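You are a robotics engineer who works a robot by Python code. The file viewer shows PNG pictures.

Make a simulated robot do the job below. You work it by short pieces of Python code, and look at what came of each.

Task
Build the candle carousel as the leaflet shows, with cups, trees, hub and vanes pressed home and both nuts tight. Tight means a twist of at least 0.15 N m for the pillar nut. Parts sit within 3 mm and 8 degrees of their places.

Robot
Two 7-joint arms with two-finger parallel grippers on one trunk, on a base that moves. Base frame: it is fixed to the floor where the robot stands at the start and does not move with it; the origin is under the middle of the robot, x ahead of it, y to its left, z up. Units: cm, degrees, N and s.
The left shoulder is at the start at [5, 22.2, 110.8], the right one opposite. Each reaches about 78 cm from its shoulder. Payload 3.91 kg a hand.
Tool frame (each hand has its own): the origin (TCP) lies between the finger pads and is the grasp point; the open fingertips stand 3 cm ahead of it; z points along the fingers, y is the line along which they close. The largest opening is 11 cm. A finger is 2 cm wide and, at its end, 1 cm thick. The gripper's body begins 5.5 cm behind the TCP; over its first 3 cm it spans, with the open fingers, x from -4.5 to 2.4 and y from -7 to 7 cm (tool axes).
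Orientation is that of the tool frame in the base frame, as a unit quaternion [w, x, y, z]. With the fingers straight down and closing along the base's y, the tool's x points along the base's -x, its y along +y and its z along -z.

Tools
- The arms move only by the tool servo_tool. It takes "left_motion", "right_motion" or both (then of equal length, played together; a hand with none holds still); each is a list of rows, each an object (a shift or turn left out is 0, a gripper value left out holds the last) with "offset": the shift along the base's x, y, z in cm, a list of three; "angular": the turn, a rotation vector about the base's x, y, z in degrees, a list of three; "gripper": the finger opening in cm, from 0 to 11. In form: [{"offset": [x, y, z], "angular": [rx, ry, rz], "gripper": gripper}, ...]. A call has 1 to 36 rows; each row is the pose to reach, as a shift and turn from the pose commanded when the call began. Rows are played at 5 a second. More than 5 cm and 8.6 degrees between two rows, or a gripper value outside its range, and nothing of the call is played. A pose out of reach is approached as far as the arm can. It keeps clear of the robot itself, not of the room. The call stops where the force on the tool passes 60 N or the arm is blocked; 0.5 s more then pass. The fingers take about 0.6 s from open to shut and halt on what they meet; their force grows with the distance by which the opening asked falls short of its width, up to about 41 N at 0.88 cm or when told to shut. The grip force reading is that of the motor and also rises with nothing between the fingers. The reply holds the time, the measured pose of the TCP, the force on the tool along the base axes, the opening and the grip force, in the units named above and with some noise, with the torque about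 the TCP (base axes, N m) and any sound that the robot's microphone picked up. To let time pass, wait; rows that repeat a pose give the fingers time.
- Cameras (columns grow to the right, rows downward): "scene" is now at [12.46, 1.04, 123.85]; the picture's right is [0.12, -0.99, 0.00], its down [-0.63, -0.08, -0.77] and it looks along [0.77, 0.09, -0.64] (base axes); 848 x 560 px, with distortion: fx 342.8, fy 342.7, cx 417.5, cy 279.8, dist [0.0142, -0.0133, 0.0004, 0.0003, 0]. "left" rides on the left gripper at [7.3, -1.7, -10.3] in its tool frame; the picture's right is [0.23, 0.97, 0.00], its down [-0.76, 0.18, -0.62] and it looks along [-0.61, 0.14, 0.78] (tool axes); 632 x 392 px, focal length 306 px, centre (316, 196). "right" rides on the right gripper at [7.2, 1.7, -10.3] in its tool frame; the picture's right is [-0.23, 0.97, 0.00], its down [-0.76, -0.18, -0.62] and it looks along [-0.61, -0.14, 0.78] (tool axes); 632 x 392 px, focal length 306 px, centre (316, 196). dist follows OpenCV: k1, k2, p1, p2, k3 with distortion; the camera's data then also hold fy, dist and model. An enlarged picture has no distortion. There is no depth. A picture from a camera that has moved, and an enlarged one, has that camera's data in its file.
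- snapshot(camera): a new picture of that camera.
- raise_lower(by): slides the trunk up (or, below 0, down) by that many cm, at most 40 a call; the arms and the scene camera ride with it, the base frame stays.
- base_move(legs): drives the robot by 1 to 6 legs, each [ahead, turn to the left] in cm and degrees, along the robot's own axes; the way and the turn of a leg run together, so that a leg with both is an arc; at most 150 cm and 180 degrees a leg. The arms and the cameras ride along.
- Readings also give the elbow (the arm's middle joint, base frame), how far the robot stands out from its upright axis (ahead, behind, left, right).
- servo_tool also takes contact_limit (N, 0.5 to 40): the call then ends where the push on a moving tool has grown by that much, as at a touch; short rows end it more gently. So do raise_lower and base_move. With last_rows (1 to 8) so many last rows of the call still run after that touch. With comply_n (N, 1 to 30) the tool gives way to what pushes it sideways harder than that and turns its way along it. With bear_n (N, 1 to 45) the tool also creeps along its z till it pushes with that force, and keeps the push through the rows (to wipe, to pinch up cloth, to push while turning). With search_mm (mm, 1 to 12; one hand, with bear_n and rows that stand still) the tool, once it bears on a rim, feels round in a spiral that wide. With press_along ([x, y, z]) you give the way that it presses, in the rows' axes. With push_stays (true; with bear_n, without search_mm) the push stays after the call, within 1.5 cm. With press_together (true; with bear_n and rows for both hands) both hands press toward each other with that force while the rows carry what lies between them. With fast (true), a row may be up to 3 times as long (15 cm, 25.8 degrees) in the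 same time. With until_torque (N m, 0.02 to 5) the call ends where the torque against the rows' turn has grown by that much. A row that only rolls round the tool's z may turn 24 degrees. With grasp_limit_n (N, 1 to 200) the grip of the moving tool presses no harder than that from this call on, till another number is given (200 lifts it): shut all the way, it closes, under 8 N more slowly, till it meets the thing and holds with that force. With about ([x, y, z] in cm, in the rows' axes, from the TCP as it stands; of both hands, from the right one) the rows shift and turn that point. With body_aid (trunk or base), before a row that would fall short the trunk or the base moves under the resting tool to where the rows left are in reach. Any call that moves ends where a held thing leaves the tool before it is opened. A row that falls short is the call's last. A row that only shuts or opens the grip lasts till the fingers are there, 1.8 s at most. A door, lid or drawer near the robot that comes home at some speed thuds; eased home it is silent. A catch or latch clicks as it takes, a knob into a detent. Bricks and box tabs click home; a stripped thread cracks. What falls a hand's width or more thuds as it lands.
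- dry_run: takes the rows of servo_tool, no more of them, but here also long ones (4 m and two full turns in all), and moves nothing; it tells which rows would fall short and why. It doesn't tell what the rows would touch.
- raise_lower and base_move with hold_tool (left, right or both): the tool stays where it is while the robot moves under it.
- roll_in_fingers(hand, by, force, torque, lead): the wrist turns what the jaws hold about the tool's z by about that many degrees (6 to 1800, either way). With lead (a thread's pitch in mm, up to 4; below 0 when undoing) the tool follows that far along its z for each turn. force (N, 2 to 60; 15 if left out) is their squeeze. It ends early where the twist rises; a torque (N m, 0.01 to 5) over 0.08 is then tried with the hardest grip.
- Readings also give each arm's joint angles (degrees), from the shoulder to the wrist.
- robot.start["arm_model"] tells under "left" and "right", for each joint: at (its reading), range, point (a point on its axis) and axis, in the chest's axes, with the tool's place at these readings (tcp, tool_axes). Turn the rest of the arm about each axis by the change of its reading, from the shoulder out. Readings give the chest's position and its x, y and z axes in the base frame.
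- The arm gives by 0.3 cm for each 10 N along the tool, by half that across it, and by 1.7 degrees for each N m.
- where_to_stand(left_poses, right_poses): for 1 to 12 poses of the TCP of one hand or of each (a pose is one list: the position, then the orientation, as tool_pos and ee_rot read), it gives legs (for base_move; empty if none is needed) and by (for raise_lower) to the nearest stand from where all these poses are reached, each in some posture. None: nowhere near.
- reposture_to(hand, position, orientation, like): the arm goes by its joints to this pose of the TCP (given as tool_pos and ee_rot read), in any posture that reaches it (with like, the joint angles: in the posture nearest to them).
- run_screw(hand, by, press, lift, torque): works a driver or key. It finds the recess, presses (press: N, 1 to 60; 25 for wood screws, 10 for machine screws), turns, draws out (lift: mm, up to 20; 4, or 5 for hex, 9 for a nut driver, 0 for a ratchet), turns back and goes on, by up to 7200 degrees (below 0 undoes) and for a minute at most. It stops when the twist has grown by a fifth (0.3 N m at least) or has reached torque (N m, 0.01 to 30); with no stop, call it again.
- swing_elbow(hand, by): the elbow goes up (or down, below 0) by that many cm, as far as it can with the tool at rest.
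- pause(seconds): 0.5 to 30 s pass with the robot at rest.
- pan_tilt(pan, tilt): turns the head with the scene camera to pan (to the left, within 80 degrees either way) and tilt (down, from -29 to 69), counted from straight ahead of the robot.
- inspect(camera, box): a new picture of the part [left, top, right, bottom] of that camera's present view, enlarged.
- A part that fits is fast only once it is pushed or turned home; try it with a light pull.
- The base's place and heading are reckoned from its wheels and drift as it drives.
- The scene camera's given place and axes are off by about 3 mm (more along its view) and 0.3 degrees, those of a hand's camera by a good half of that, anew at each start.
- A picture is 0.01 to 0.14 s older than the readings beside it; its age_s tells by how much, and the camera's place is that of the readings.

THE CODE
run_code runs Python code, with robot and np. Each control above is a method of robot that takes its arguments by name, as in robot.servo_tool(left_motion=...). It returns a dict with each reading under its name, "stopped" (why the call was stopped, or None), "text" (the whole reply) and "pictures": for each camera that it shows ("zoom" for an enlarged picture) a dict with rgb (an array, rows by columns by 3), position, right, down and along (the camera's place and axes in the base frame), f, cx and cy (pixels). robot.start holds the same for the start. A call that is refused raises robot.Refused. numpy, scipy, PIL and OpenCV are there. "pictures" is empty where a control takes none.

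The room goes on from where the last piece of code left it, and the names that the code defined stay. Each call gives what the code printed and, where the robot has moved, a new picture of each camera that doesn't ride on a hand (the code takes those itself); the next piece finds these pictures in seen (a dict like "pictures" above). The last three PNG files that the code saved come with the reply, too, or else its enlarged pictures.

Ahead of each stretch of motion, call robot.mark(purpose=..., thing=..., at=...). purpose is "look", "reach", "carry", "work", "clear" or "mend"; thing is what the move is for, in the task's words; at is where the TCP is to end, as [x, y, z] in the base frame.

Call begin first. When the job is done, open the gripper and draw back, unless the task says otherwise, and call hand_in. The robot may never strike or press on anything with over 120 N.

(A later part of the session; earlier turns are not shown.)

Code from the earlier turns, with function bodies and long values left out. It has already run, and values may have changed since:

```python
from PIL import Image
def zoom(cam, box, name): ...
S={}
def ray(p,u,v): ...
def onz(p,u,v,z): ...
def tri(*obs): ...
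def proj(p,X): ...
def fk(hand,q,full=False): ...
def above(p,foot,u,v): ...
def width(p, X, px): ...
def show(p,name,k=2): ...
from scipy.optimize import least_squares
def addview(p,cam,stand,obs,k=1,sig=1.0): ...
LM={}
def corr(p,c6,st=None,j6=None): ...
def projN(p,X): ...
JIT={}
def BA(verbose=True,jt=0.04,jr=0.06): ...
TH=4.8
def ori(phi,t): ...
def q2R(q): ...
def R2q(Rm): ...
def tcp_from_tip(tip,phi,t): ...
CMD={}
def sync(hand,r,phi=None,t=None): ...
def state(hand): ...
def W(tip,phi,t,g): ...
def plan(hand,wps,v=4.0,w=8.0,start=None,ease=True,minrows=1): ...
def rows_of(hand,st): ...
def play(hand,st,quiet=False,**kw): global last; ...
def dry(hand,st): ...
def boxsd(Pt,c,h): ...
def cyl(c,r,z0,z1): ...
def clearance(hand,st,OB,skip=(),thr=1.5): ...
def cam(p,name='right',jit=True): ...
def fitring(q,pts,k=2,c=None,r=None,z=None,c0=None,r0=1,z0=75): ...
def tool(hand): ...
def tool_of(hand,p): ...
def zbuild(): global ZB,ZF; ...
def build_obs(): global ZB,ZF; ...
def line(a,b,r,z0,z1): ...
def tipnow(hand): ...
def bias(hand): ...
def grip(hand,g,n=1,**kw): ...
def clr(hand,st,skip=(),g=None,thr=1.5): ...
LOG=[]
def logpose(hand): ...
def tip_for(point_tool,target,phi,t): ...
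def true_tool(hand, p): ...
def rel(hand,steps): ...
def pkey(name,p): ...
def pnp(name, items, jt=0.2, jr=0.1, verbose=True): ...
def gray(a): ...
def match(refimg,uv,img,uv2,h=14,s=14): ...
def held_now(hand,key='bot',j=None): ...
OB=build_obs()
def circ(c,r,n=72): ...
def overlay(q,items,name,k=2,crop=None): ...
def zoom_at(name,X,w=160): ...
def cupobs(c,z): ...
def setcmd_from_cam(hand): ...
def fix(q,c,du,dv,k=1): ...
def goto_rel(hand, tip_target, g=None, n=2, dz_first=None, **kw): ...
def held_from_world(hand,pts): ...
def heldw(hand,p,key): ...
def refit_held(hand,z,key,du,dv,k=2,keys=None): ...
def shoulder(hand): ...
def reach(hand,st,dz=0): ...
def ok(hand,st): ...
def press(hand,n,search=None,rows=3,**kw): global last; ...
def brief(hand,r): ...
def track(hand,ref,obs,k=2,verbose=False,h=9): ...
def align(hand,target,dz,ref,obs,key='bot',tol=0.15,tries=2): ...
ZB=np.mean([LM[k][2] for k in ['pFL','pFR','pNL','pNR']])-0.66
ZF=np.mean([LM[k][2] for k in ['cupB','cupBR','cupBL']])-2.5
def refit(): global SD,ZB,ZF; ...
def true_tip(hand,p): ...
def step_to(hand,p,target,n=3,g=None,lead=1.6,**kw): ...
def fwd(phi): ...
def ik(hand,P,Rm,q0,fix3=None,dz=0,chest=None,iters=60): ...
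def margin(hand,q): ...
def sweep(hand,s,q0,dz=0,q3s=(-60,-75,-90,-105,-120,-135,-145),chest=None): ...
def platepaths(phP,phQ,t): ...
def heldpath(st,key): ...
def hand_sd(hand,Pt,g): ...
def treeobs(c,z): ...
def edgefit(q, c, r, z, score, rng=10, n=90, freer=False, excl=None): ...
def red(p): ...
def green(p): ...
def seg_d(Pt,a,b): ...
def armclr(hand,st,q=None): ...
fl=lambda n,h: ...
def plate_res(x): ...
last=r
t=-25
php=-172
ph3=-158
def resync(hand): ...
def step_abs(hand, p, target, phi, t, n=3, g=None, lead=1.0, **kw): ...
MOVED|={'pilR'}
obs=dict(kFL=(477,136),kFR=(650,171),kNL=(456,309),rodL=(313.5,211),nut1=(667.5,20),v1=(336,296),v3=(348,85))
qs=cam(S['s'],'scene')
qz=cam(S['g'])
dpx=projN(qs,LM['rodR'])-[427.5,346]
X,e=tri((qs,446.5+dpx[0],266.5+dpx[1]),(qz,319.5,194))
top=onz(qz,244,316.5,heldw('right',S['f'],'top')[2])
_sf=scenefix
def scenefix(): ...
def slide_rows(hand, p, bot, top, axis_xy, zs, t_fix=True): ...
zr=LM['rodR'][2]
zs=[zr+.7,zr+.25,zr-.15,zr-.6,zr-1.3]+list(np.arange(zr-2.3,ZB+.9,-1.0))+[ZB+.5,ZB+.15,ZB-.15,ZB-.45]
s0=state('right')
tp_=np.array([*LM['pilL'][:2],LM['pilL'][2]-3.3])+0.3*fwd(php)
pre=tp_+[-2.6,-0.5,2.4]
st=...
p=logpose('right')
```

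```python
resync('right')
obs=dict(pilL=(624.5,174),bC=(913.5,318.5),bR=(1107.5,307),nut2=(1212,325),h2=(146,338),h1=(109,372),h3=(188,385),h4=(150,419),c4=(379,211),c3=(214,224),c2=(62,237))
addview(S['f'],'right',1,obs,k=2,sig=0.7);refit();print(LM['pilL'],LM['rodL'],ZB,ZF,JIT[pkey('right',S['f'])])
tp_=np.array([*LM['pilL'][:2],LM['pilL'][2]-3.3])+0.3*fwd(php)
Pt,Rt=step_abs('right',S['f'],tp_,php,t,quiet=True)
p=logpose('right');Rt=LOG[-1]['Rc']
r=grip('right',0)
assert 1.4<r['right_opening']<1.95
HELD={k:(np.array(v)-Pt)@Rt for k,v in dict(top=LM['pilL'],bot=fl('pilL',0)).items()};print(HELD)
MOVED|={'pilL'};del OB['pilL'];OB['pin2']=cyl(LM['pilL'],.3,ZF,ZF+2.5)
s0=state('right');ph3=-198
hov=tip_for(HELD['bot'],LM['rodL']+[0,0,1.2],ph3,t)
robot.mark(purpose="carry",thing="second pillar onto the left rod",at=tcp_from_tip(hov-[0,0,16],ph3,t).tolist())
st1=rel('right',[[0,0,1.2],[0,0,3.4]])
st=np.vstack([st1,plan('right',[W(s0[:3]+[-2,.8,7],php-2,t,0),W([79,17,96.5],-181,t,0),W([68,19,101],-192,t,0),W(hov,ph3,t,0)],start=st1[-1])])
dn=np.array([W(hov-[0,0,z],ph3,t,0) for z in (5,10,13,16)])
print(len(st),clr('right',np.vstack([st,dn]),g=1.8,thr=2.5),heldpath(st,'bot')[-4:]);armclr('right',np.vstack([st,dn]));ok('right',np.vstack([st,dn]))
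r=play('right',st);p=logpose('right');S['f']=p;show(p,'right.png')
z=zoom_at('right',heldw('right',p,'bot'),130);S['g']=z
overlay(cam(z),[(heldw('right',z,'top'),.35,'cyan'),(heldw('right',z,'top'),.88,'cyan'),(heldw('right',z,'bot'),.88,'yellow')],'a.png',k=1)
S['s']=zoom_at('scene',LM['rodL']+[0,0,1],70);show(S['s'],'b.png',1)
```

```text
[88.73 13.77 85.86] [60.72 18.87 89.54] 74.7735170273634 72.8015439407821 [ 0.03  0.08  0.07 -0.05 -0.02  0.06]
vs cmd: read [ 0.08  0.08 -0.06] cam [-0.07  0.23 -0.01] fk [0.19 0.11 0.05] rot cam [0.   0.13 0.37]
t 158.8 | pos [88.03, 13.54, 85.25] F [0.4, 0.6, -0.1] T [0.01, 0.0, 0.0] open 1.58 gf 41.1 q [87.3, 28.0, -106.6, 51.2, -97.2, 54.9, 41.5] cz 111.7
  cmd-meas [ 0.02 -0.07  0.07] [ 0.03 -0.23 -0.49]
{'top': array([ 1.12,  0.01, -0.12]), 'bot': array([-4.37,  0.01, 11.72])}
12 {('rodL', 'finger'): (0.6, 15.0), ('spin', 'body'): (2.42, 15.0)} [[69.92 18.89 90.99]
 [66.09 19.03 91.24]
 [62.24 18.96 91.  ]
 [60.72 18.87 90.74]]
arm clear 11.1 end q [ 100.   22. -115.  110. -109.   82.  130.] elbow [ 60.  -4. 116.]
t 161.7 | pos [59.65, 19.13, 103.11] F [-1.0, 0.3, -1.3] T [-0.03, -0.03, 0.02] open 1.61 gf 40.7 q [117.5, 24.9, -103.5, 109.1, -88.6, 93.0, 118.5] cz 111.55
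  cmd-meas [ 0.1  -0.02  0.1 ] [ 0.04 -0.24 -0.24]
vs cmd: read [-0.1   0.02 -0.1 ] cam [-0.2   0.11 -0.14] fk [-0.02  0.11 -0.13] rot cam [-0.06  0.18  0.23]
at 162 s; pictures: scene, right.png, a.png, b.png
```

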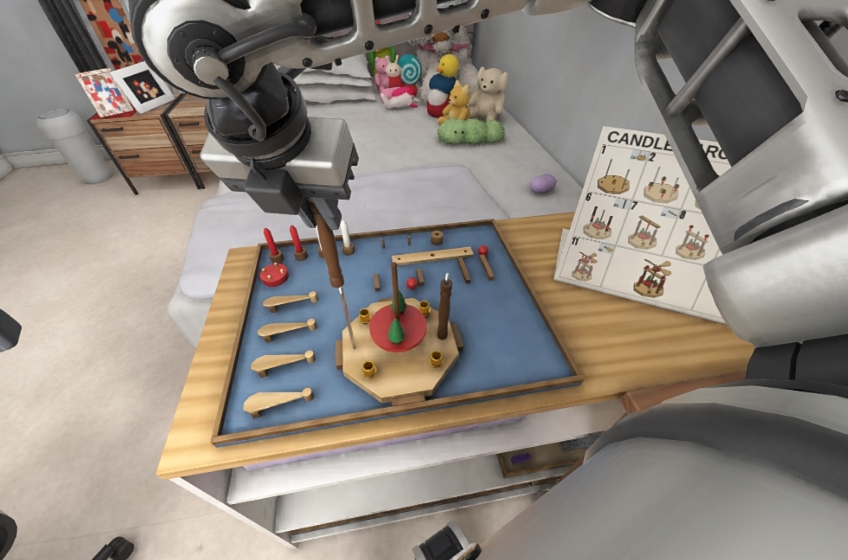

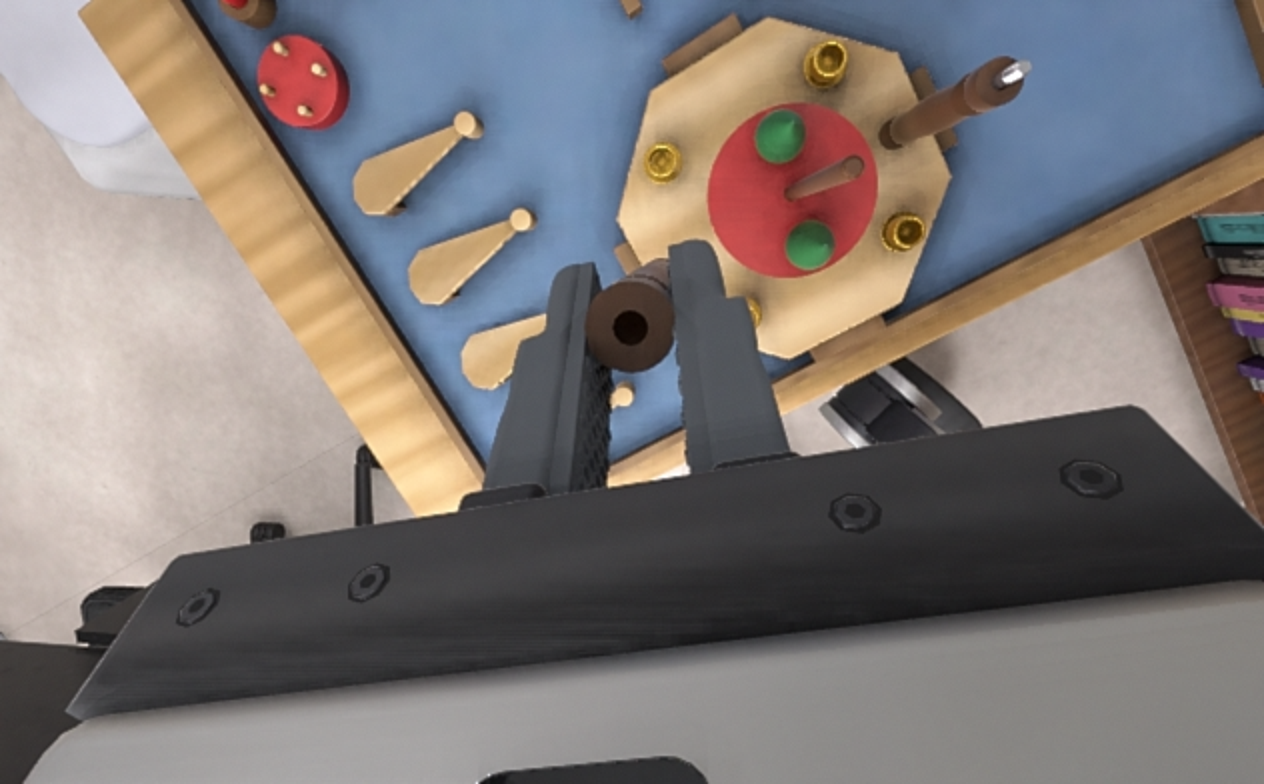

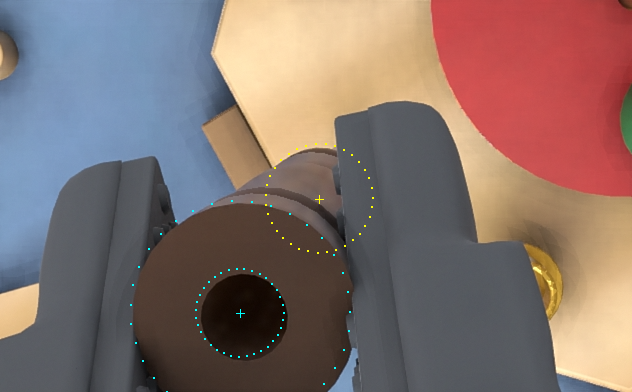

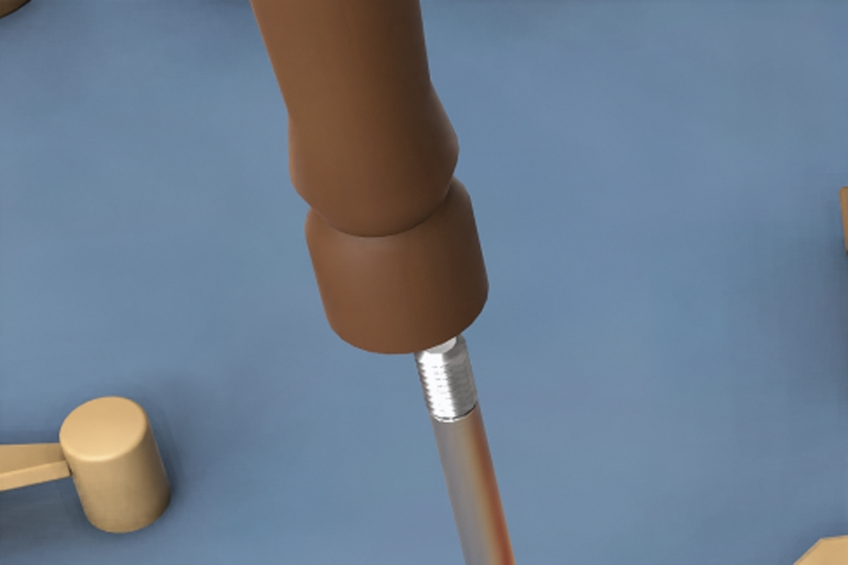

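```python
obs=dict(kFL=(662,160),kFR=(829,58),kNR=(907,231),rodR=(1027,67),v4=(465,124),v3=(520,220),v1=(622,397),h3=(317,69),h1=(265,90))
j=pnp('right',[(S['f'],obs,2)],jt=0.12,jr=0.08)
scenefix();qs=cam(S['s'],'scene');qz=cam(S['g'])
dpx=projN(qs,LM['rodL'])-[438,340];print('dpx',dpx,heldw('right',S['f'],'bot')-LM['rodL'])
def ring_ray(qs,pts,r,qz,uv,x0):
    o,d=ray(qz,*uv)
    def f(x): return np.concatenate([[np.hypot(*(onz(qs,u,v,x[2])[:2]-x[:2]))-r for u,v in pts],np.cross(x-o,d)])
    s=least_squares(f,x0);return s.x,np.round(s.fun,2)
X,e=ring_ray(qs,np.array([(326,310),(335,334),(360,349),(395,354),(440,345),(473,322),(489,290)])+dpx,.88,qz,(322,202),heldw('right',S['f'],'bot'));print(X-LM['rodL'],e)
top=onz(qz,244,317,heldw('right',S['f'],'top')[2]);print('top',top-LM['rodL'])
assert np.hypot(*(X-LM['rodL'])[:2])<0.4
zr=LM['rodL'][2]
zs=[zr+.6,zr+.25,zr-.15,zr-.6,zr-1.3]+list(np.arange(zr-2.3,ZB+.9,-1.0))+[ZB+.5,ZB+.15,ZB-.15,ZB-.45]
st=slide_rows('right',S['f'],X,top,LM['rodL'],zs)
r=play('right',st,contact_limit=6)
p=logpose('right');print('bot',heldw('right',p,'bot')-LM['rodL']*[1,1,0]-[0,0,ZB])
S['s']=zoom_at('scene',LM['rodL']-[0,0,9],130);show(S['s'],'b.png',1)
```

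```text
pnp right [ 0.01  0.02  0.02 -0.01 -0.03  0.03] rms px 0.61 n 9 max 1.66
pnp scene [ 0.    0.02  0.06  0.02  0.11 -0.07] rms px 0.31 n 20 max 1.1
dpx [4.15 4.85] [-0.22  0.12  1.08]
[-0.29  0.15  1.01] [ 0.02  0.03  0.01 -0.01 -0.01 -0.01  0.01 -0.04 -0.01  0.  ]
top [-0.25  0.14 14.13]
lean 0.1751119107640291 check [-0.   -0.01 13.12]
t 163.1 | pos [60.03, 19.03, 102.09] F [1.6, -0.6, 0.9] T [-0.07, -0.05, 0.01] open 1.61 gf 41.1 q [116.4, 25.2, -104.5, 109.8, -90.5, 92.2, 119.2] cz 111.54
  >> ["stopped in row 5 (right hand): the force on the tool changed by as much as was asked; the commanded pose now lies on the row's line, as far along as the tool got"]
vs cmd: read [0. 0. 0.] cam [-0.22  0.03 -0.06] fk [ 0.04  0.   -0.13] rot cam [-0.03 -0.06 -0.13]
bot [ 0.15 -0.08 14.8 ]
at 163 s; pictures: scene, x.png, b.png
```

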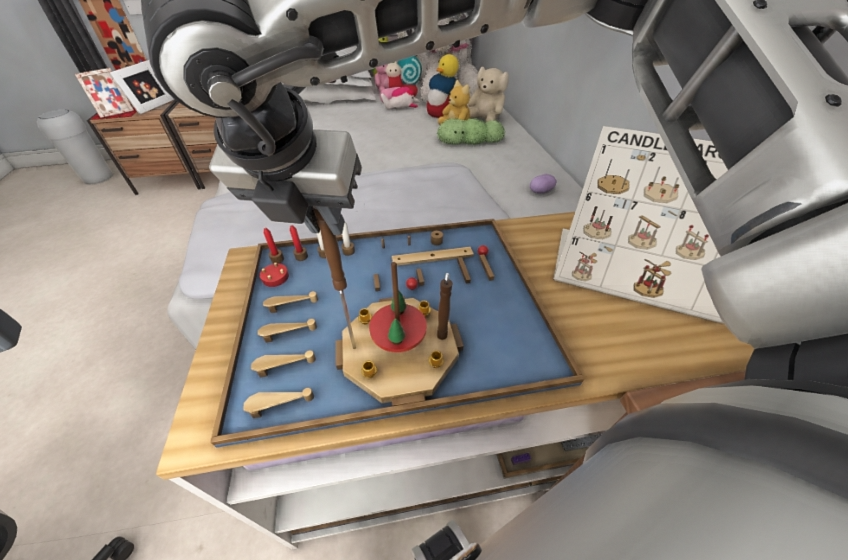

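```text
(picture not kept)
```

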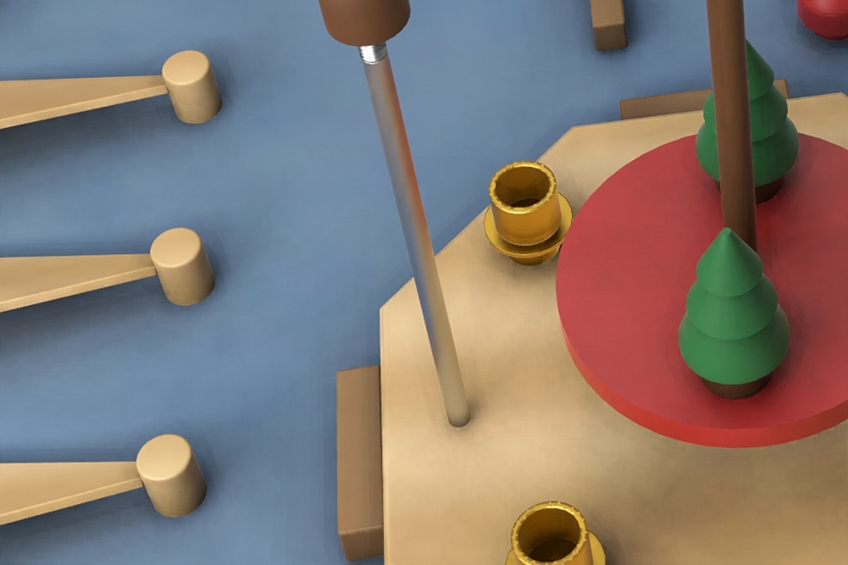

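```python
S['s2']=zoom_at('scene',LM['rodL']+[0,0,1],70);scenefix();qs2=cam(S['s2'],'scene')
p=track('right',S['f'],obs,verbose=True)
Pt,Rt=true_tool('right',S['f']);HELD=dict(bot=(X-Pt)@Rt,top=(top-Pt)@Rt);print(heldw('right',p,'bot')-LM['rodL'])
rod=LM['rodL']
overlay(qs2,[(rod,.88,'cyan'),(rod-[0,0,1.2],.3,'yellow'),(rod-[0,0,3],.3,'yellow')],'b.png',k=1)
```

```text
pnp scene [ 0.03 -0.03  0.06  0.04  0.12 -0.04] rms px 0.32 n 20 max 1.04
pnp right [ 0.08  0.02  0.05  0.02 -0.01  0.1 ] rms px 0.22 n 8 max 0.36
[ 0.17 -0.02  0.02]
at 163 s; pictures: x.png, b.png
```

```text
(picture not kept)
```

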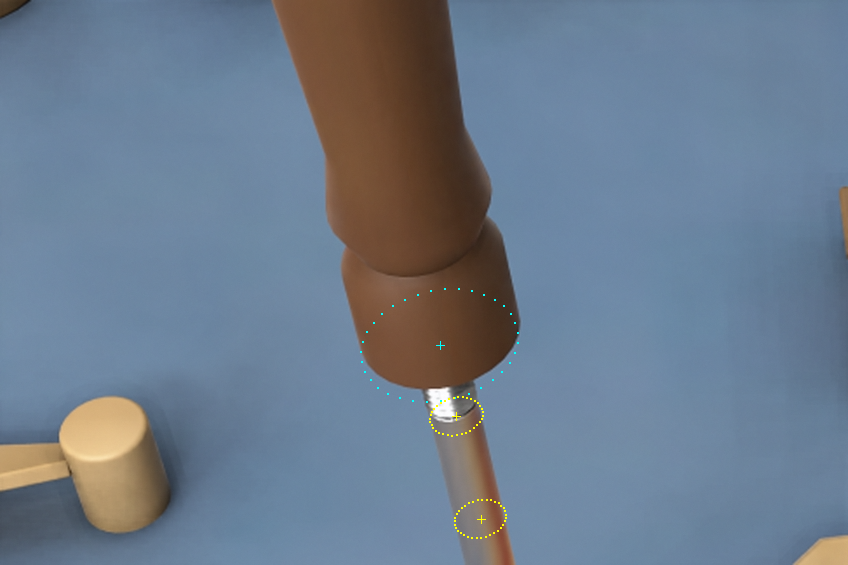

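```python
CMD['right'].update(R=ori(CMD['right']['phi'],CMD['right']['t']))
H=zr-ZB
zs=[-0.1,0.1,0.45,1.1]+list(np.arange(2,H-.9,1.0))+[H-.5,H-.15,H+.15,H+.45]
st=rel('right',[[-0.14,0.03,-z] for z in zs])
r=play('right',st,contact_limit=6)
p=logpose('right');print('bot',heldw('right',p,'bot')-LM['rodL']*[1,1,0]-[0,0,ZB])
S['s']=zoom_at('scene',LM['rodL']-[0,0,9],130);show(S['s'],'b.png',1)
```

```text
t 170.5 | pos [59.98, 18.99, 87.28] F [0.2, 0.2, 0.5] T [0.0, -0.04, -0.01] open 1.61 gf 40.8 q [100.4, 21.7, -115.8, 110.1, -109.2, 81.6, 129.9] cz 111.66
  >> ["stopped in row 20 (right hand): the force on the tool changed by as much as was asked; the commanded pose now lies on the row's line, as far along as the tool got"]
vs cmd: read [0. 0. 0.] cam [-0.2   0.2  -0.01] fk [-0.05  0.05 -0.07] rot cam [ 0.04 -0.09  0.09]
bot [ 0.06  0.1  -0.04]
at 171 s; pictures: scene, b.png
```

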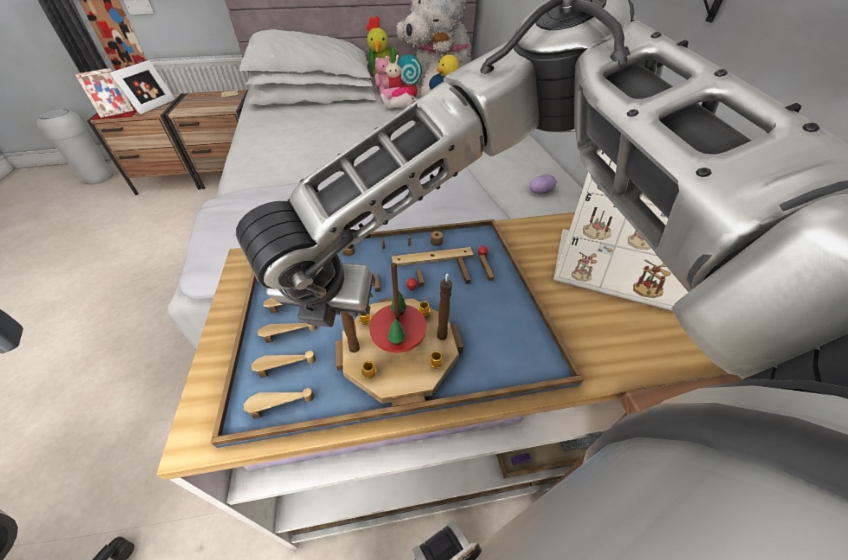

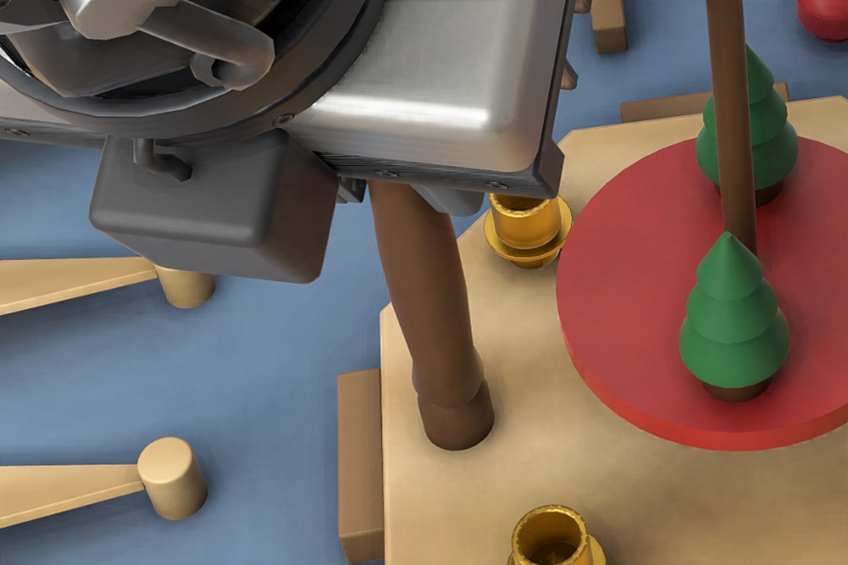

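```python
OB['pilL']=cyl(LM['rodL'],.92,ZB,ZB+13.05)
OB['spin']=np.vstack([cyl(LM['bear'],.4+.55*k,ZB+(93-ZB)*k-.3,ZB+(93-ZB)*k) for k in np.linspace(.1,1,30)])
OB['sphold']=cyl(LM['sp'],1.4,ZF,ZF+2)
d=LM['bL']-LM['bR'];aB=np.degrees(np.arctan2(d[1],d[0]));d2=LM['rodL']-LM['rodR'];aR=np.degrees(np.arctan2(d2[1],d2[0]))
print('beam',aB,np.linalg.norm(d),'rods',aR,np.linalg.norm(d2),LM['bC'],(LM['bL']+LM['bR'])/2,(LM['rodL']+LM['rodR'])/2,LM['bear'])
phB=aB-TH-180;phR=aR-TH-180;t=-27
tB=np.array([*LM['bC'][:2],ZF+0.15+np.sin(np.radians(27))])+0.55*fwd(phB)
robot.mark(purpose="clear",thing="second pillar",at=(CMD['right']['P']+[0,0,7]).tolist())
r=grip('right',3.2,quiet=True)
s0=state('right')
robot.mark(purpose="reach",thing="beam",at=tcp_from_tip(tB,phB,t).tolist())
st=plan('right',[W(s0[:3]+[0,0,3.5],ph3,-25,3.3),W(s0[:3]+[2,0,7.2],ph3+5,-25,3.5),W([74,13,91],-150,-25,4),W(tB+[-0.5,0,7.6],phB,t,4.2)])
print(len(st),clr('right',np.vstack([st,[W(tB,phB,t,4.2)]]),thr=1.6),reach('right',st).max(),reach('right',[W(tB,phB,t,4)],dz=-5));armclr('right',st);ok('right',st)
r=play('right',st)
def trunk(by):
    global last
    z0=last['chest position'][2];r=robot.raise_lower(by=by);last=r
    for h in CMD: CMD[h]['P']=CMD[h]['P']+[0,0,by]
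    print('trunk',z0,'->',r['chest position'][2],r['stopped']);return r
r=trunk(-5);brief('right',r);print(r['right_elbow'])
p=logpose('right');S['f']=p
overlay(cam(p),[(LM['bC'],.45,'cyan'),(LM['bL'],.35,'cyan'),(LM['bR'],.35,'cyan')],'right.png')
```

```text
beam 94.91574721602126 14.9992992780749 rods 94.84971636812618 15.046334558445373 [84.33  2.9  73.66] [84.33  2.9  73.66] [61.36 11.37 89.55] [61.35 11.38 76.99]
16 {('sphold', 'finger'): (0.43, 16.0), ('pilL', 'finger'): (0.69, 0.0), ('beam', 'finger'): (0.75, 16.0), ('rodL', 'finger'): (1.27, 0.0)} 55.6 [56.6]
arm clear 12.8 end q [  82.   45. -100.   45.  -55.   67.  -79.] elbow [ 59. -16. 108.]
t 174.9 | pos [83.83, 2.21, 83.71] F [-0.1, 1.0, 0.4] T [0.0, -0.02, -0.01] open 4.18 gf 0.1 q [81.4, 45.8, -98.9, 46.5, -56.5, 67.3, -78.4] cz 111.45
  cmd-meas [ 0.07 -0.12 -0.03] [-0.01 -0.01  0.08]
trunk 111.45 -> 106.82 None
t 176.1 | pos [83.79, 2.13, 78.73] F [-0.7, 0.1, 0.6] T [0.03, 0.0, -0.01] open 4.18 gf 0.0 q [81.6, 45.6, -99.8, 46.3, -55.7, 66.9, -78.7] cz 106.82
[58.48, -16.69, 103.15]
vs cmd: read [-0.11  0.04  0.05] cam [-0.23 -0.    0.05] fk [-0.11  0.07  0.18] rot cam [-0.02 -0.09 -0.18]
at 176 s; pictures: scene, right.png
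```

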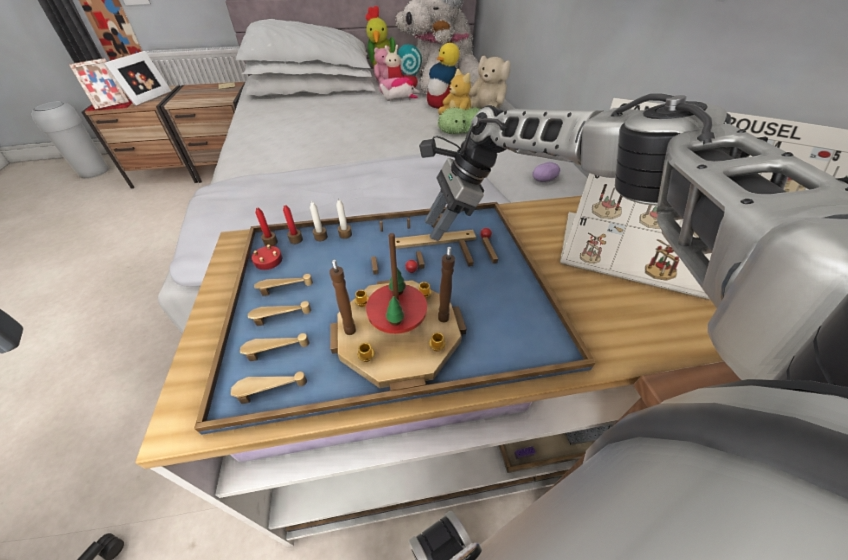

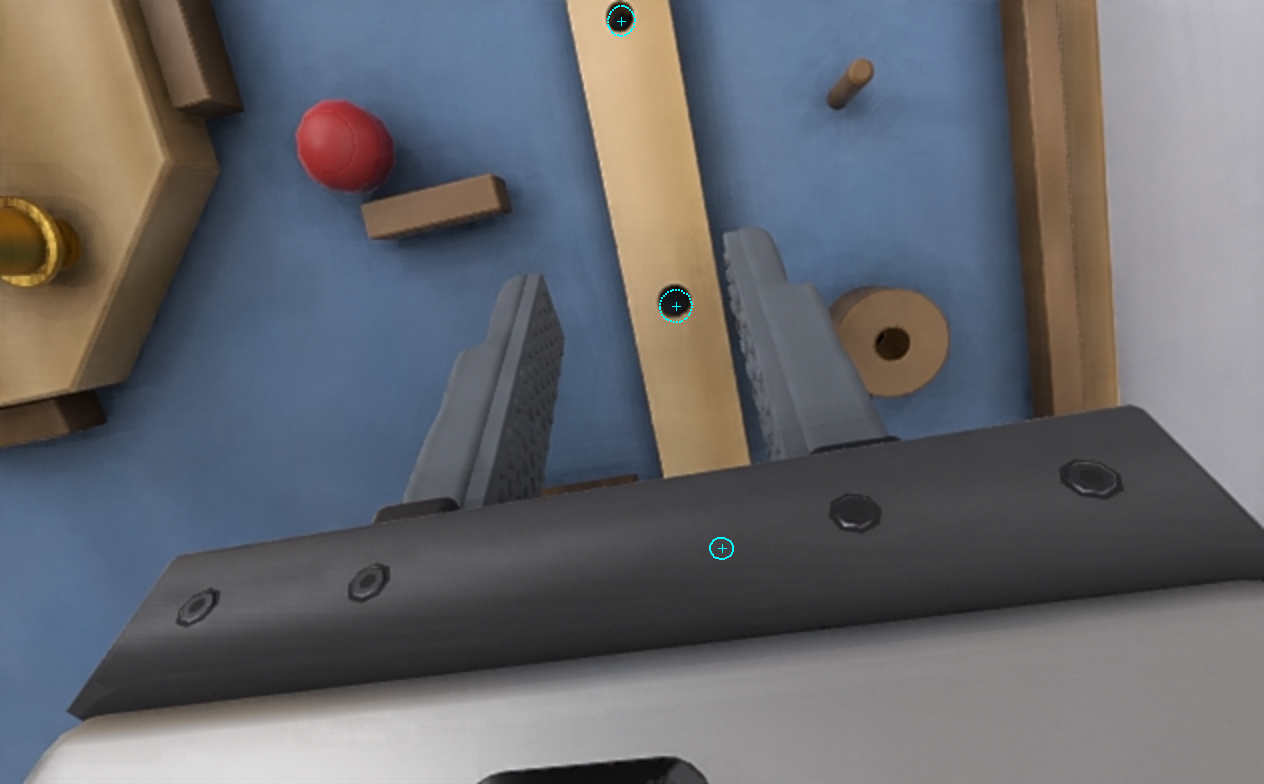

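```python
LM['hold']=np.array([89.78,1.28,ZF+2.0])
obs=dict(bC=(675,301.5),bL=(620,18),nut1=(345.5,146))
j=pnp('right',[(S['f'],obs,2)],jt=0.12,jr=0.08);print(projN(cam(S['f']),LM['hold'])*2)
tB=np.array([*LM['bC'][:2],ZF+0.12+np.sin(np.radians(27))])+0.55*fwd(phB)
Pt,Rt=step_abs('right',S['f'],tB,phB,t,lead=2.0,quiet=True,contact_limit=4)
p=logpose('right');Rt=LOG[-1]['Rc'];print(last['right_wrist_force'],LOG[-1]['cam']+3*Rt[:,2]-tB)
r=grip('right',0)
assert 2.1<r['right_opening']<2.8
HELD={k:(np.array(v)-Pt)@Rt for k,v in dict(top=LM['bC'],bot=LM['bC']-[0,0,.85],L=LM['bL'],R=LM['bR']).items()};print(HELD)
MOVED|={'bC','bL','bR'};del OB['beam']
z=zoom_at('right',LM['bC'],130);S['g0']=z
# where the spindle's top is now
S['s']=zoom_at('scene',LM['bear']+[0,0,14],130)
overlay(cam(S['s'],'scene',False),[(LM['rodL'],.3,'cyan'),(LM['rodR'],.3,'cyan'),(LM['bear']*[1,1,0]+[0,0,93],.4,'cyan')],'b.png',k=1)
overlay(cam(z),[(heldw('right',z,'top'),.45,'cyan')],'a.png',k=1)
```

```text
pnp right [ 0.03 -0.14  0.03 -0.01 -0.02  0.04] rms px 0.61 n 3 max 1.11
[888.88 343.95]
vs cmd: read [-0.03 -0.05  0.01] cam [-0.17 -0.16  0.09] fk [-0.05  0.08  0.13] rot cam [-0.   -0.04 -0.2 ]
[-1.3, -0.4, 0.3] [ 0.03 -0.02  0.01]
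t 178.3 | pos [84.55, 2.18, 75.95] F [0.4, 0.5, 0.8] T [-0.02, 0.0, -0.01] open 2.52 gf 41.3 q [77.6, 41.0, -98.4, 37.6, -54.2, 67.1, -83.6] cz 106.82
  cmd-meas [0.05 0.05 0.02] [-0.01 -0.01  0.08]
{'top': array([-0.36, -0.  ,  2.5 ]), 'bot': array([-0.75, -0.  ,  3.26]), 'L': array([ 6.32, -0.03,  5.92]), 'R': array([-7.03,  0.02, -0.92])}
at 178 s; pictures: scene, b.png, a.png
```

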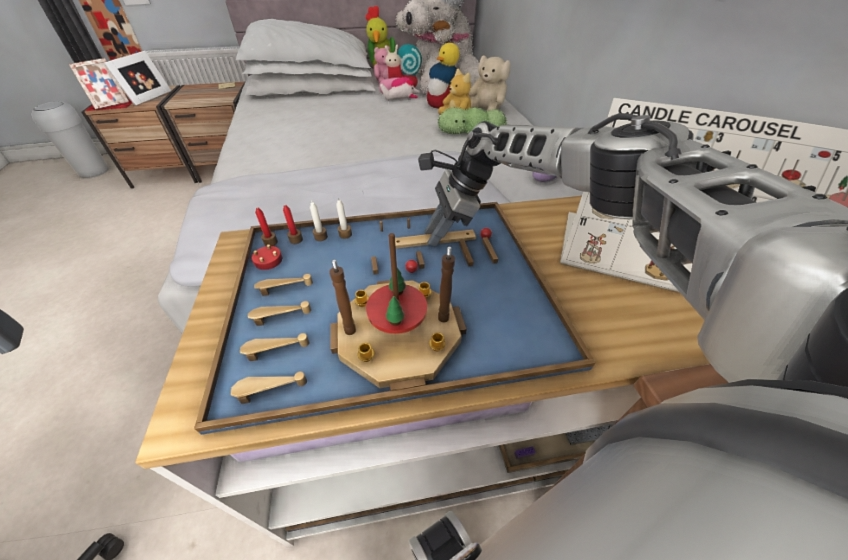

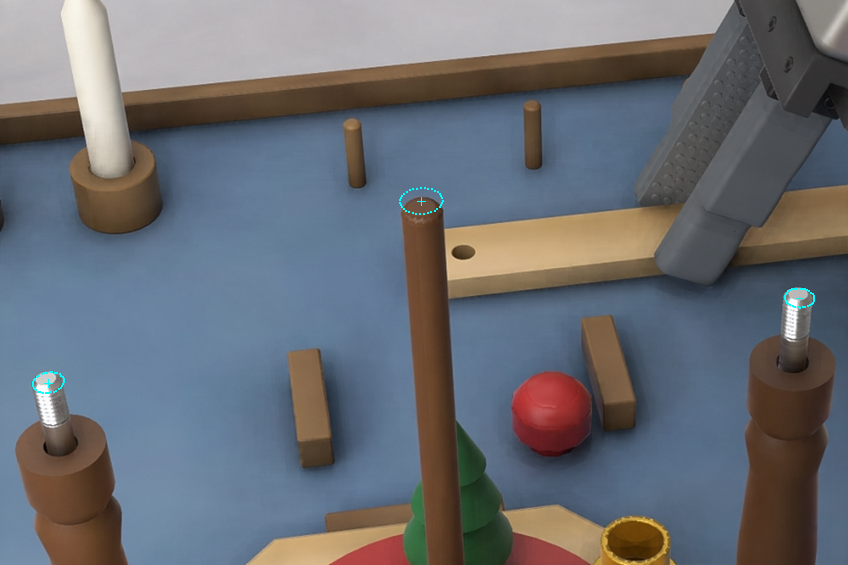

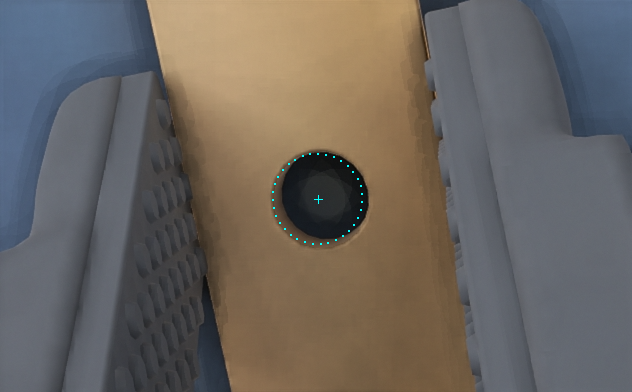

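```python
qs=cam(S['s'],'scene',False);spt=onz(qs,423.5,211.5,92.9);print(spt)
refit_held('right',S['g0'],'top',2,0,k=1)
s0=state('right')
hov=tip_for(HELD['bot'],spt+[0,0,0.9],phR,t)
robot.mark(purpose="carry",thing="beam onto the spindle and rods",at=tcp_from_tip(hov-[0,0,6],phR,t).tolist())
st=plan('right',[W(s0[:3]+[-0.3,0,3.5],phB,t,0),W([76,7,89],phB,t,0),W([67,10.8,95],phR,t,0),W(hov,phR,t,0)])
dn=np.array([W(hov-[0,0,z],phR,t,0) for z in (2,4,6)])
print(len(st),clr('right',np.vstack([st,dn]),g=2.6,thr=2),heldpath(st,'bot')[-5:]);armclr('right',np.vstack([st,dn]));ok('right',np.vstack([st,dn]))
r=play('right',st);p=logpose('right');S['f']=p;show(p,'right.png')
z=zoom_at('right',heldw('right',p,'top'),100);S['g']=z
overlay(cam(z),[(heldw('right',z,'top'),.48,'cyan')],'a.png',k=1)
S['s']=zoom_at('scene',LM['bear']+[0,0,15],160);show(S['s'],'b.png',1)
```

```text
[61.18 11.36 92.9 ]
held shift [-0.    0.02 -0.  ]
11 {('spin', 'finger'): (0.16, 10.7), ('sphold', 'finger'): (1.96, 0.0)} [[72.43  8.16 91.9 ]
 [69.58  9.41 93.81]
 [66.17 10.47 94.43]
 [62.59 11.16 94.14]
 [61.18 11.36 93.8 ]]
arm clear 12.2 end q [ 105.   65. -105.  119.  -76.   60.  -20.] elbow [ 54. -26. 110.]
t 180.9 | pos [60.99, 10.54, 97.14] F [0.2, -0.1, 0.1] T [0.01, 0.0, 0.0] open 2.52 gf 41.2 q [108.8, 64.6, -97.6, 117.4, -70.5, 68.8, -18.1] cz 106.8
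  cmd-meas [ 0.24  0.02 -0.1 ] [ 0.07 -0.08 -0.01]
vs cmd: read [-0.24 -0.02  0.1 ] cam [-0.23 -0.06  0.09] fk [-0.24  0.04  0.01] rot cam [ 0.01 -0.09 -0.02]
at 181 s; pictures: scene, right.png, a.png, b.png
```

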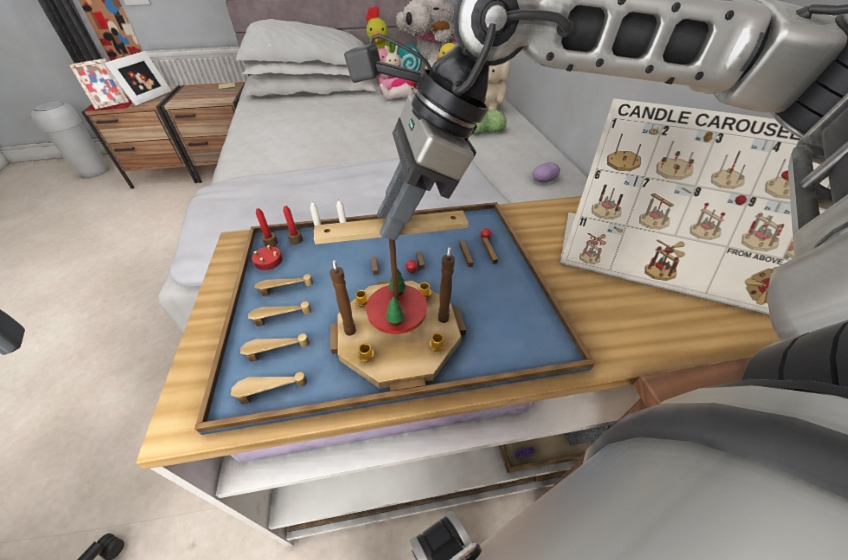

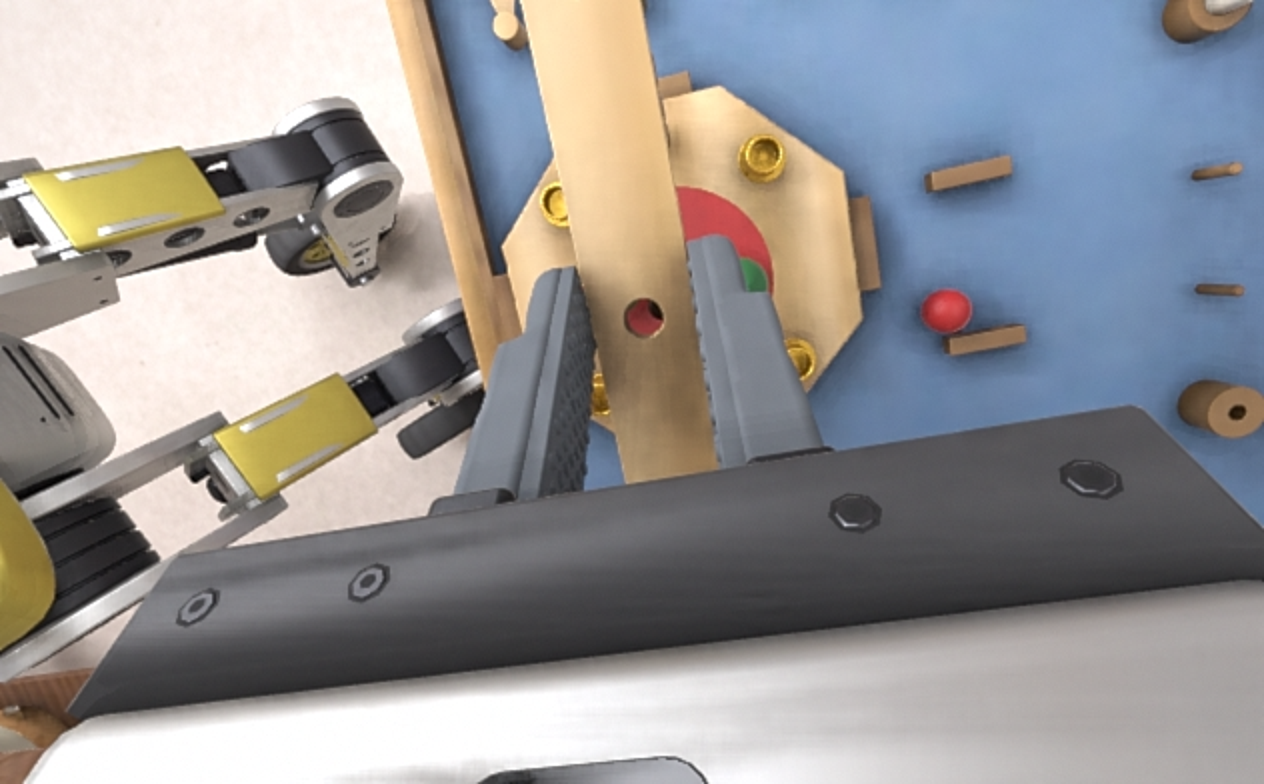

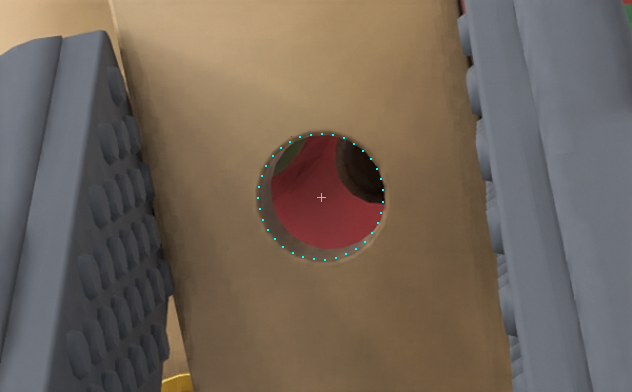

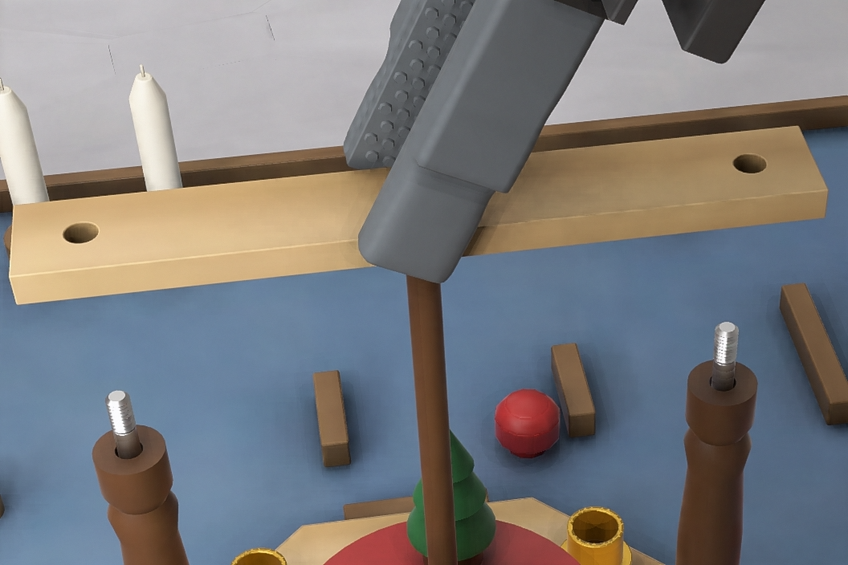

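```python
obs=dict(kFL=(763,154),nut1=(946,311),hold=(1237,411),v1=(506,24))
j=pnp('right',[(S['f'],obs,2)],jt=0.12,jr=0.08)
q=cam(S['g']);h=heldw('right',S['g'],'top')
s_=fitring(q,[(336,146),(338,165),(348,186),(362,198),(381,204)],k=1,r=.39,z=92.8,c0=spt);print('hole',h,'spindle',s_,'d',s_[0]-h[:2])
sobs=dict(rodL=(118,396),rodR=(727,327),nut1=(527.5,423),kFR=(595.5,525),c4=(141,66))
pnp('scene',[(S['s'],sobs,1)],jt=0.2,jr=0.1);qs=cam(S['s'],'scene')
for k,uv in [('L',(80.5,233)),('R',(749.5,163))]:
    w=heldw('right',S['f'],k);print(k,w,onz(qs,*uv,w[2]),LM['rod'+k])
print('spindle px',projN(qs,[*s_[0],91.5]))
```

```text
pnp right [ 0.02 -0.04 -0.12  0.02  0.07 -0.09] rms px 0.77 n 4 max 1.42
hole [60.95 11.27 94.63] spindle (array([61.34, 11.4 ]), 0.39, 92.8, array([ 0.01, -0.01, -0.01, -0.  ,  0.01])) d [0.39 0.13]
pnp scene [-0.1  -0.01 -0.09  0.06 -0.06 -0.08] rms px 0.68 n 5 max 1.43
L [60.3  18.74 94.62] [60.44 18.78 94.62] [60.72 18.87 89.54]
R [61.59  3.8  94.64] [61.73  3.73 94.64] [61.99  3.88 89.56]
spindle px [423.09 299.17]
at 181 s; pictures: none, as the robot has not moved
```

```python
b=heldw('right',S['f'],'bot');H=b[2]-90.1
st=rel('right',[[0.33,0.11,-z] for z in (0.3,0.7,1.2,1.9,2.7,H-.4,H)])
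r=play('right',st,contact_limit=3)
p=track('right',S['f'],obs,verbose=True);S['f2']=p;show(p,'right.png')
print({k:heldw('right',p,k) for k in HELD})
S['s']=zoom_at('scene',LM['bear']+[0,0,14],160);show(S['s'],'b.png',1)
```

```text
t 182.9 | pos [61.4, 10.7, 93.33] F [0.8, 1.4, -0.6] T [0.0, -0.03, 0.01] open 2.52 gf 41.0 q [106.5, 64.7, -102.3, 117.9, -73.8, 63.5, -19.5] cz 106.75
  cmd-meas [ 0.16 -0.03  0.04] [-0.01 -0.01  0.01]
track: only 1
{'top': array([61.39, 11.42, 91.01]), 'bot': array([61.39, 11.42, 90.16]), 'L': array([60.73, 18.9 , 91.02]), 'R': array([62.05,  3.96, 91.01])}
at 183 s; pictures: scene, right.png, b.png
```

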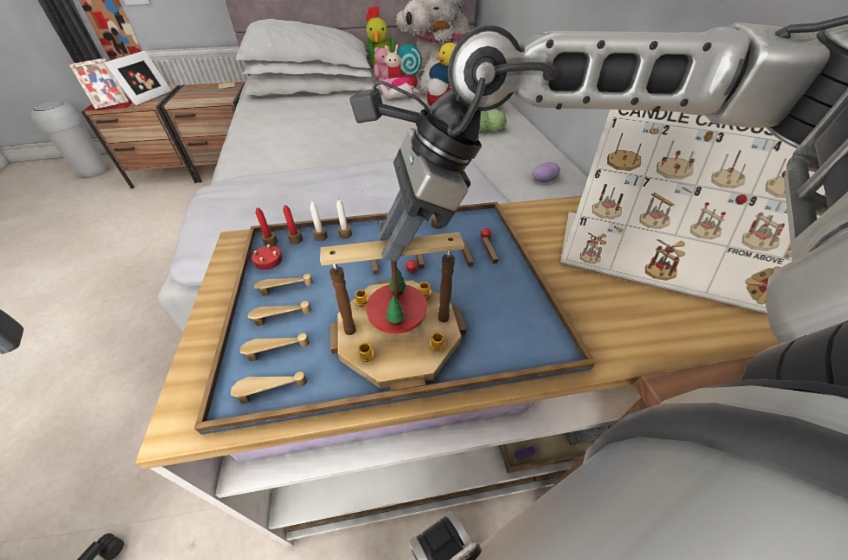

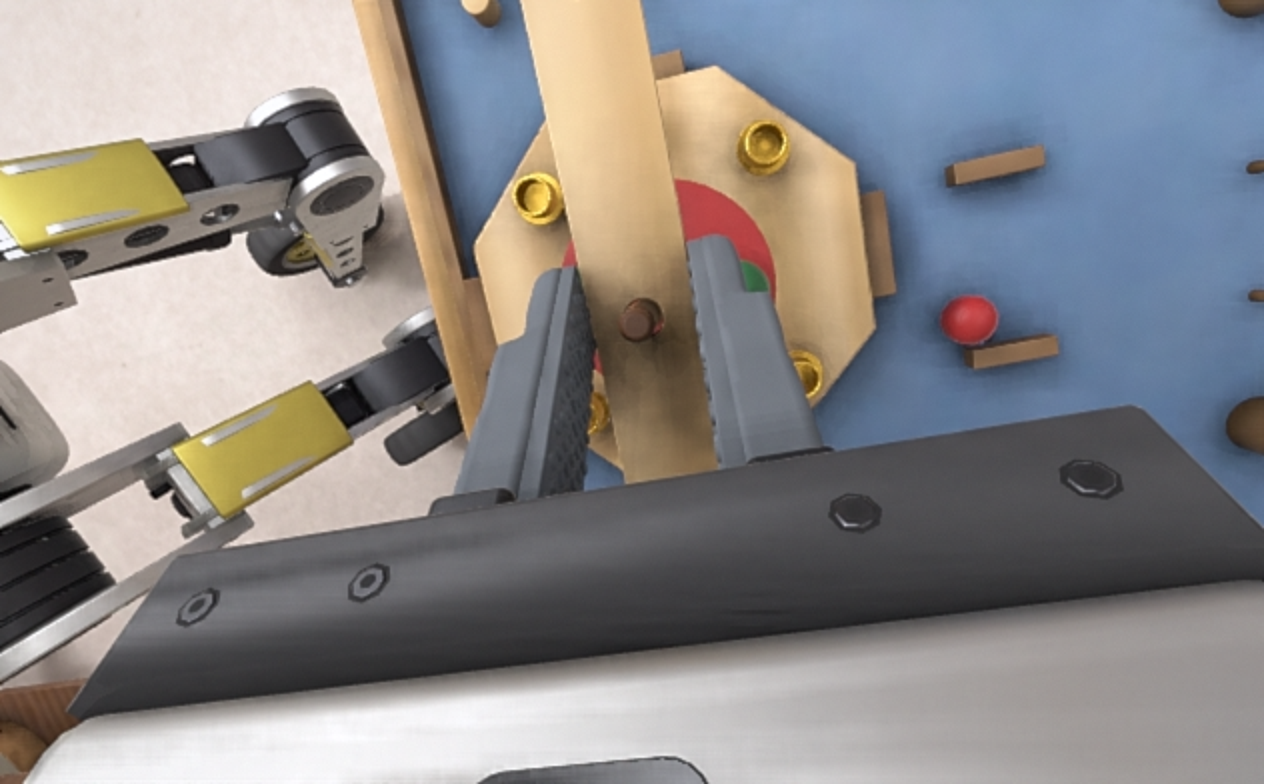

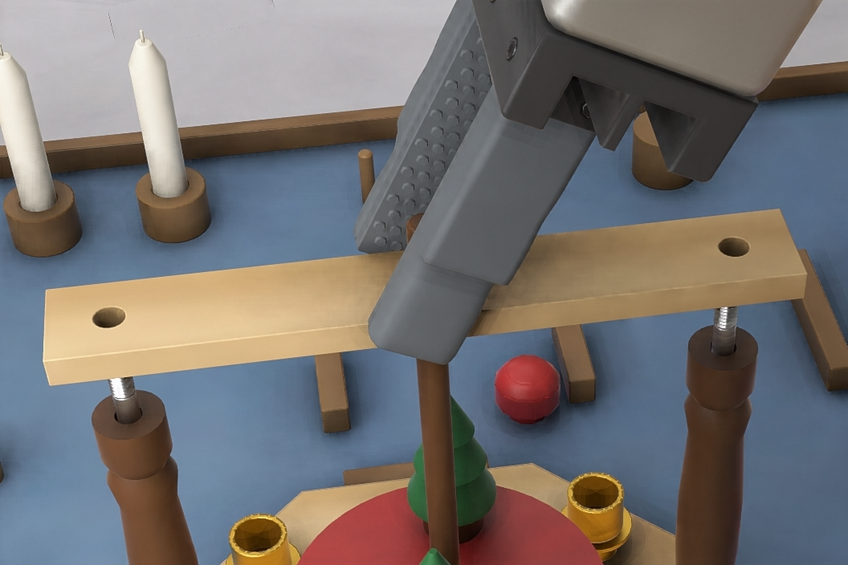

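```python
obs=dict(kFL=(765,143),kNL=(535,196),nut1=(969,320))
j=pnp('right',[(S['f2'],obs,2)],jt=0.12,jr=0.08)
sobs=dict(rodL=(118,360.5),rodR=(727,291.5),nut1=(527.5,387.5),kFR=(595.5,490),kFL=(259,532),c4=(141,30.5))
pnp('scene',[(S['s'],sobs,1)],jt=0.2,jr=0.1);qs=cam(S['s'],'scene')
offs=[]
for k,uv in [('L',(109,317)),('R',(733.5,246.5))]:
    w=heldw('right',S['f2'],k);dp=projN(qs,LM['rod'+k])-sobs['rod'+k];a=onz(qs,*(np.array(uv)+dp),w[2]);print(k,'hand',w-LM['rod'+k],'scene',a-LM['rod'+k]);offs+=[(w-LM['rod'+k])[:2],(a-LM['rod'+k])[:2]]
d=-np.mean(offs,0);print(d);assert np.abs(d).max()<0.25
H=heldw('right',S['f2'],'bot')[2]-(ZB+13.06)
st=rel('right',[[d[0],d[1],-z] for z in (0.2,0.5,0.8,1.2,1.7,H-.2,H+.1,H+.4)])
r=play('right',st,contact_limit=5)
p=logpose('right');print(heldw('right',p,'bot')-[0,0,ZB+13.06])
S['s']=zoom_at('scene',LM['bear']+[0,0,12],160);show(S['s'],'b.png',1)
```

```text
pnp right [-0.09 -0.1   0.05 -0.01  0.04  0.01] rms px 0.67 n 3 max 1.25
pnp scene [-0.14 -0.01  0.02  0.07  0.04 -0.07] rms px 0.65 n 6 max 1.17
L hand [-0.1  -0.08  1.53] scene [-0.19 -0.07  1.53]
R hand [-0.04 -0.03  1.51] scene [-0.1  -0.05  1.51]
[0.11 0.06]
t 185.2 | pos [61.52, 10.72, 91.07] F [-0.7, -0.1, 1.1] T [0.01, 0.03, 0.0] open 2.52 gf 40.5 q [103.3, 64.8, -103.4, 118.0, -76.6, 60.3, -20.0] cz 106.74
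  >> ["stopped in row 8 (right hand): the force on the tool changed by as much as was asked; the commanded pose now lies on the row's line, as far along as the tool got"]
vs cmd: read [0. 0. 0.] cam [-0.   -0.07 -0.16] fk [-0.03 -0.05 -0.11] rot cam [ 0.03 -0.13  0.09]
[61.47 11.47 -0.16]
at 185 s; pictures: scene, b.png
```

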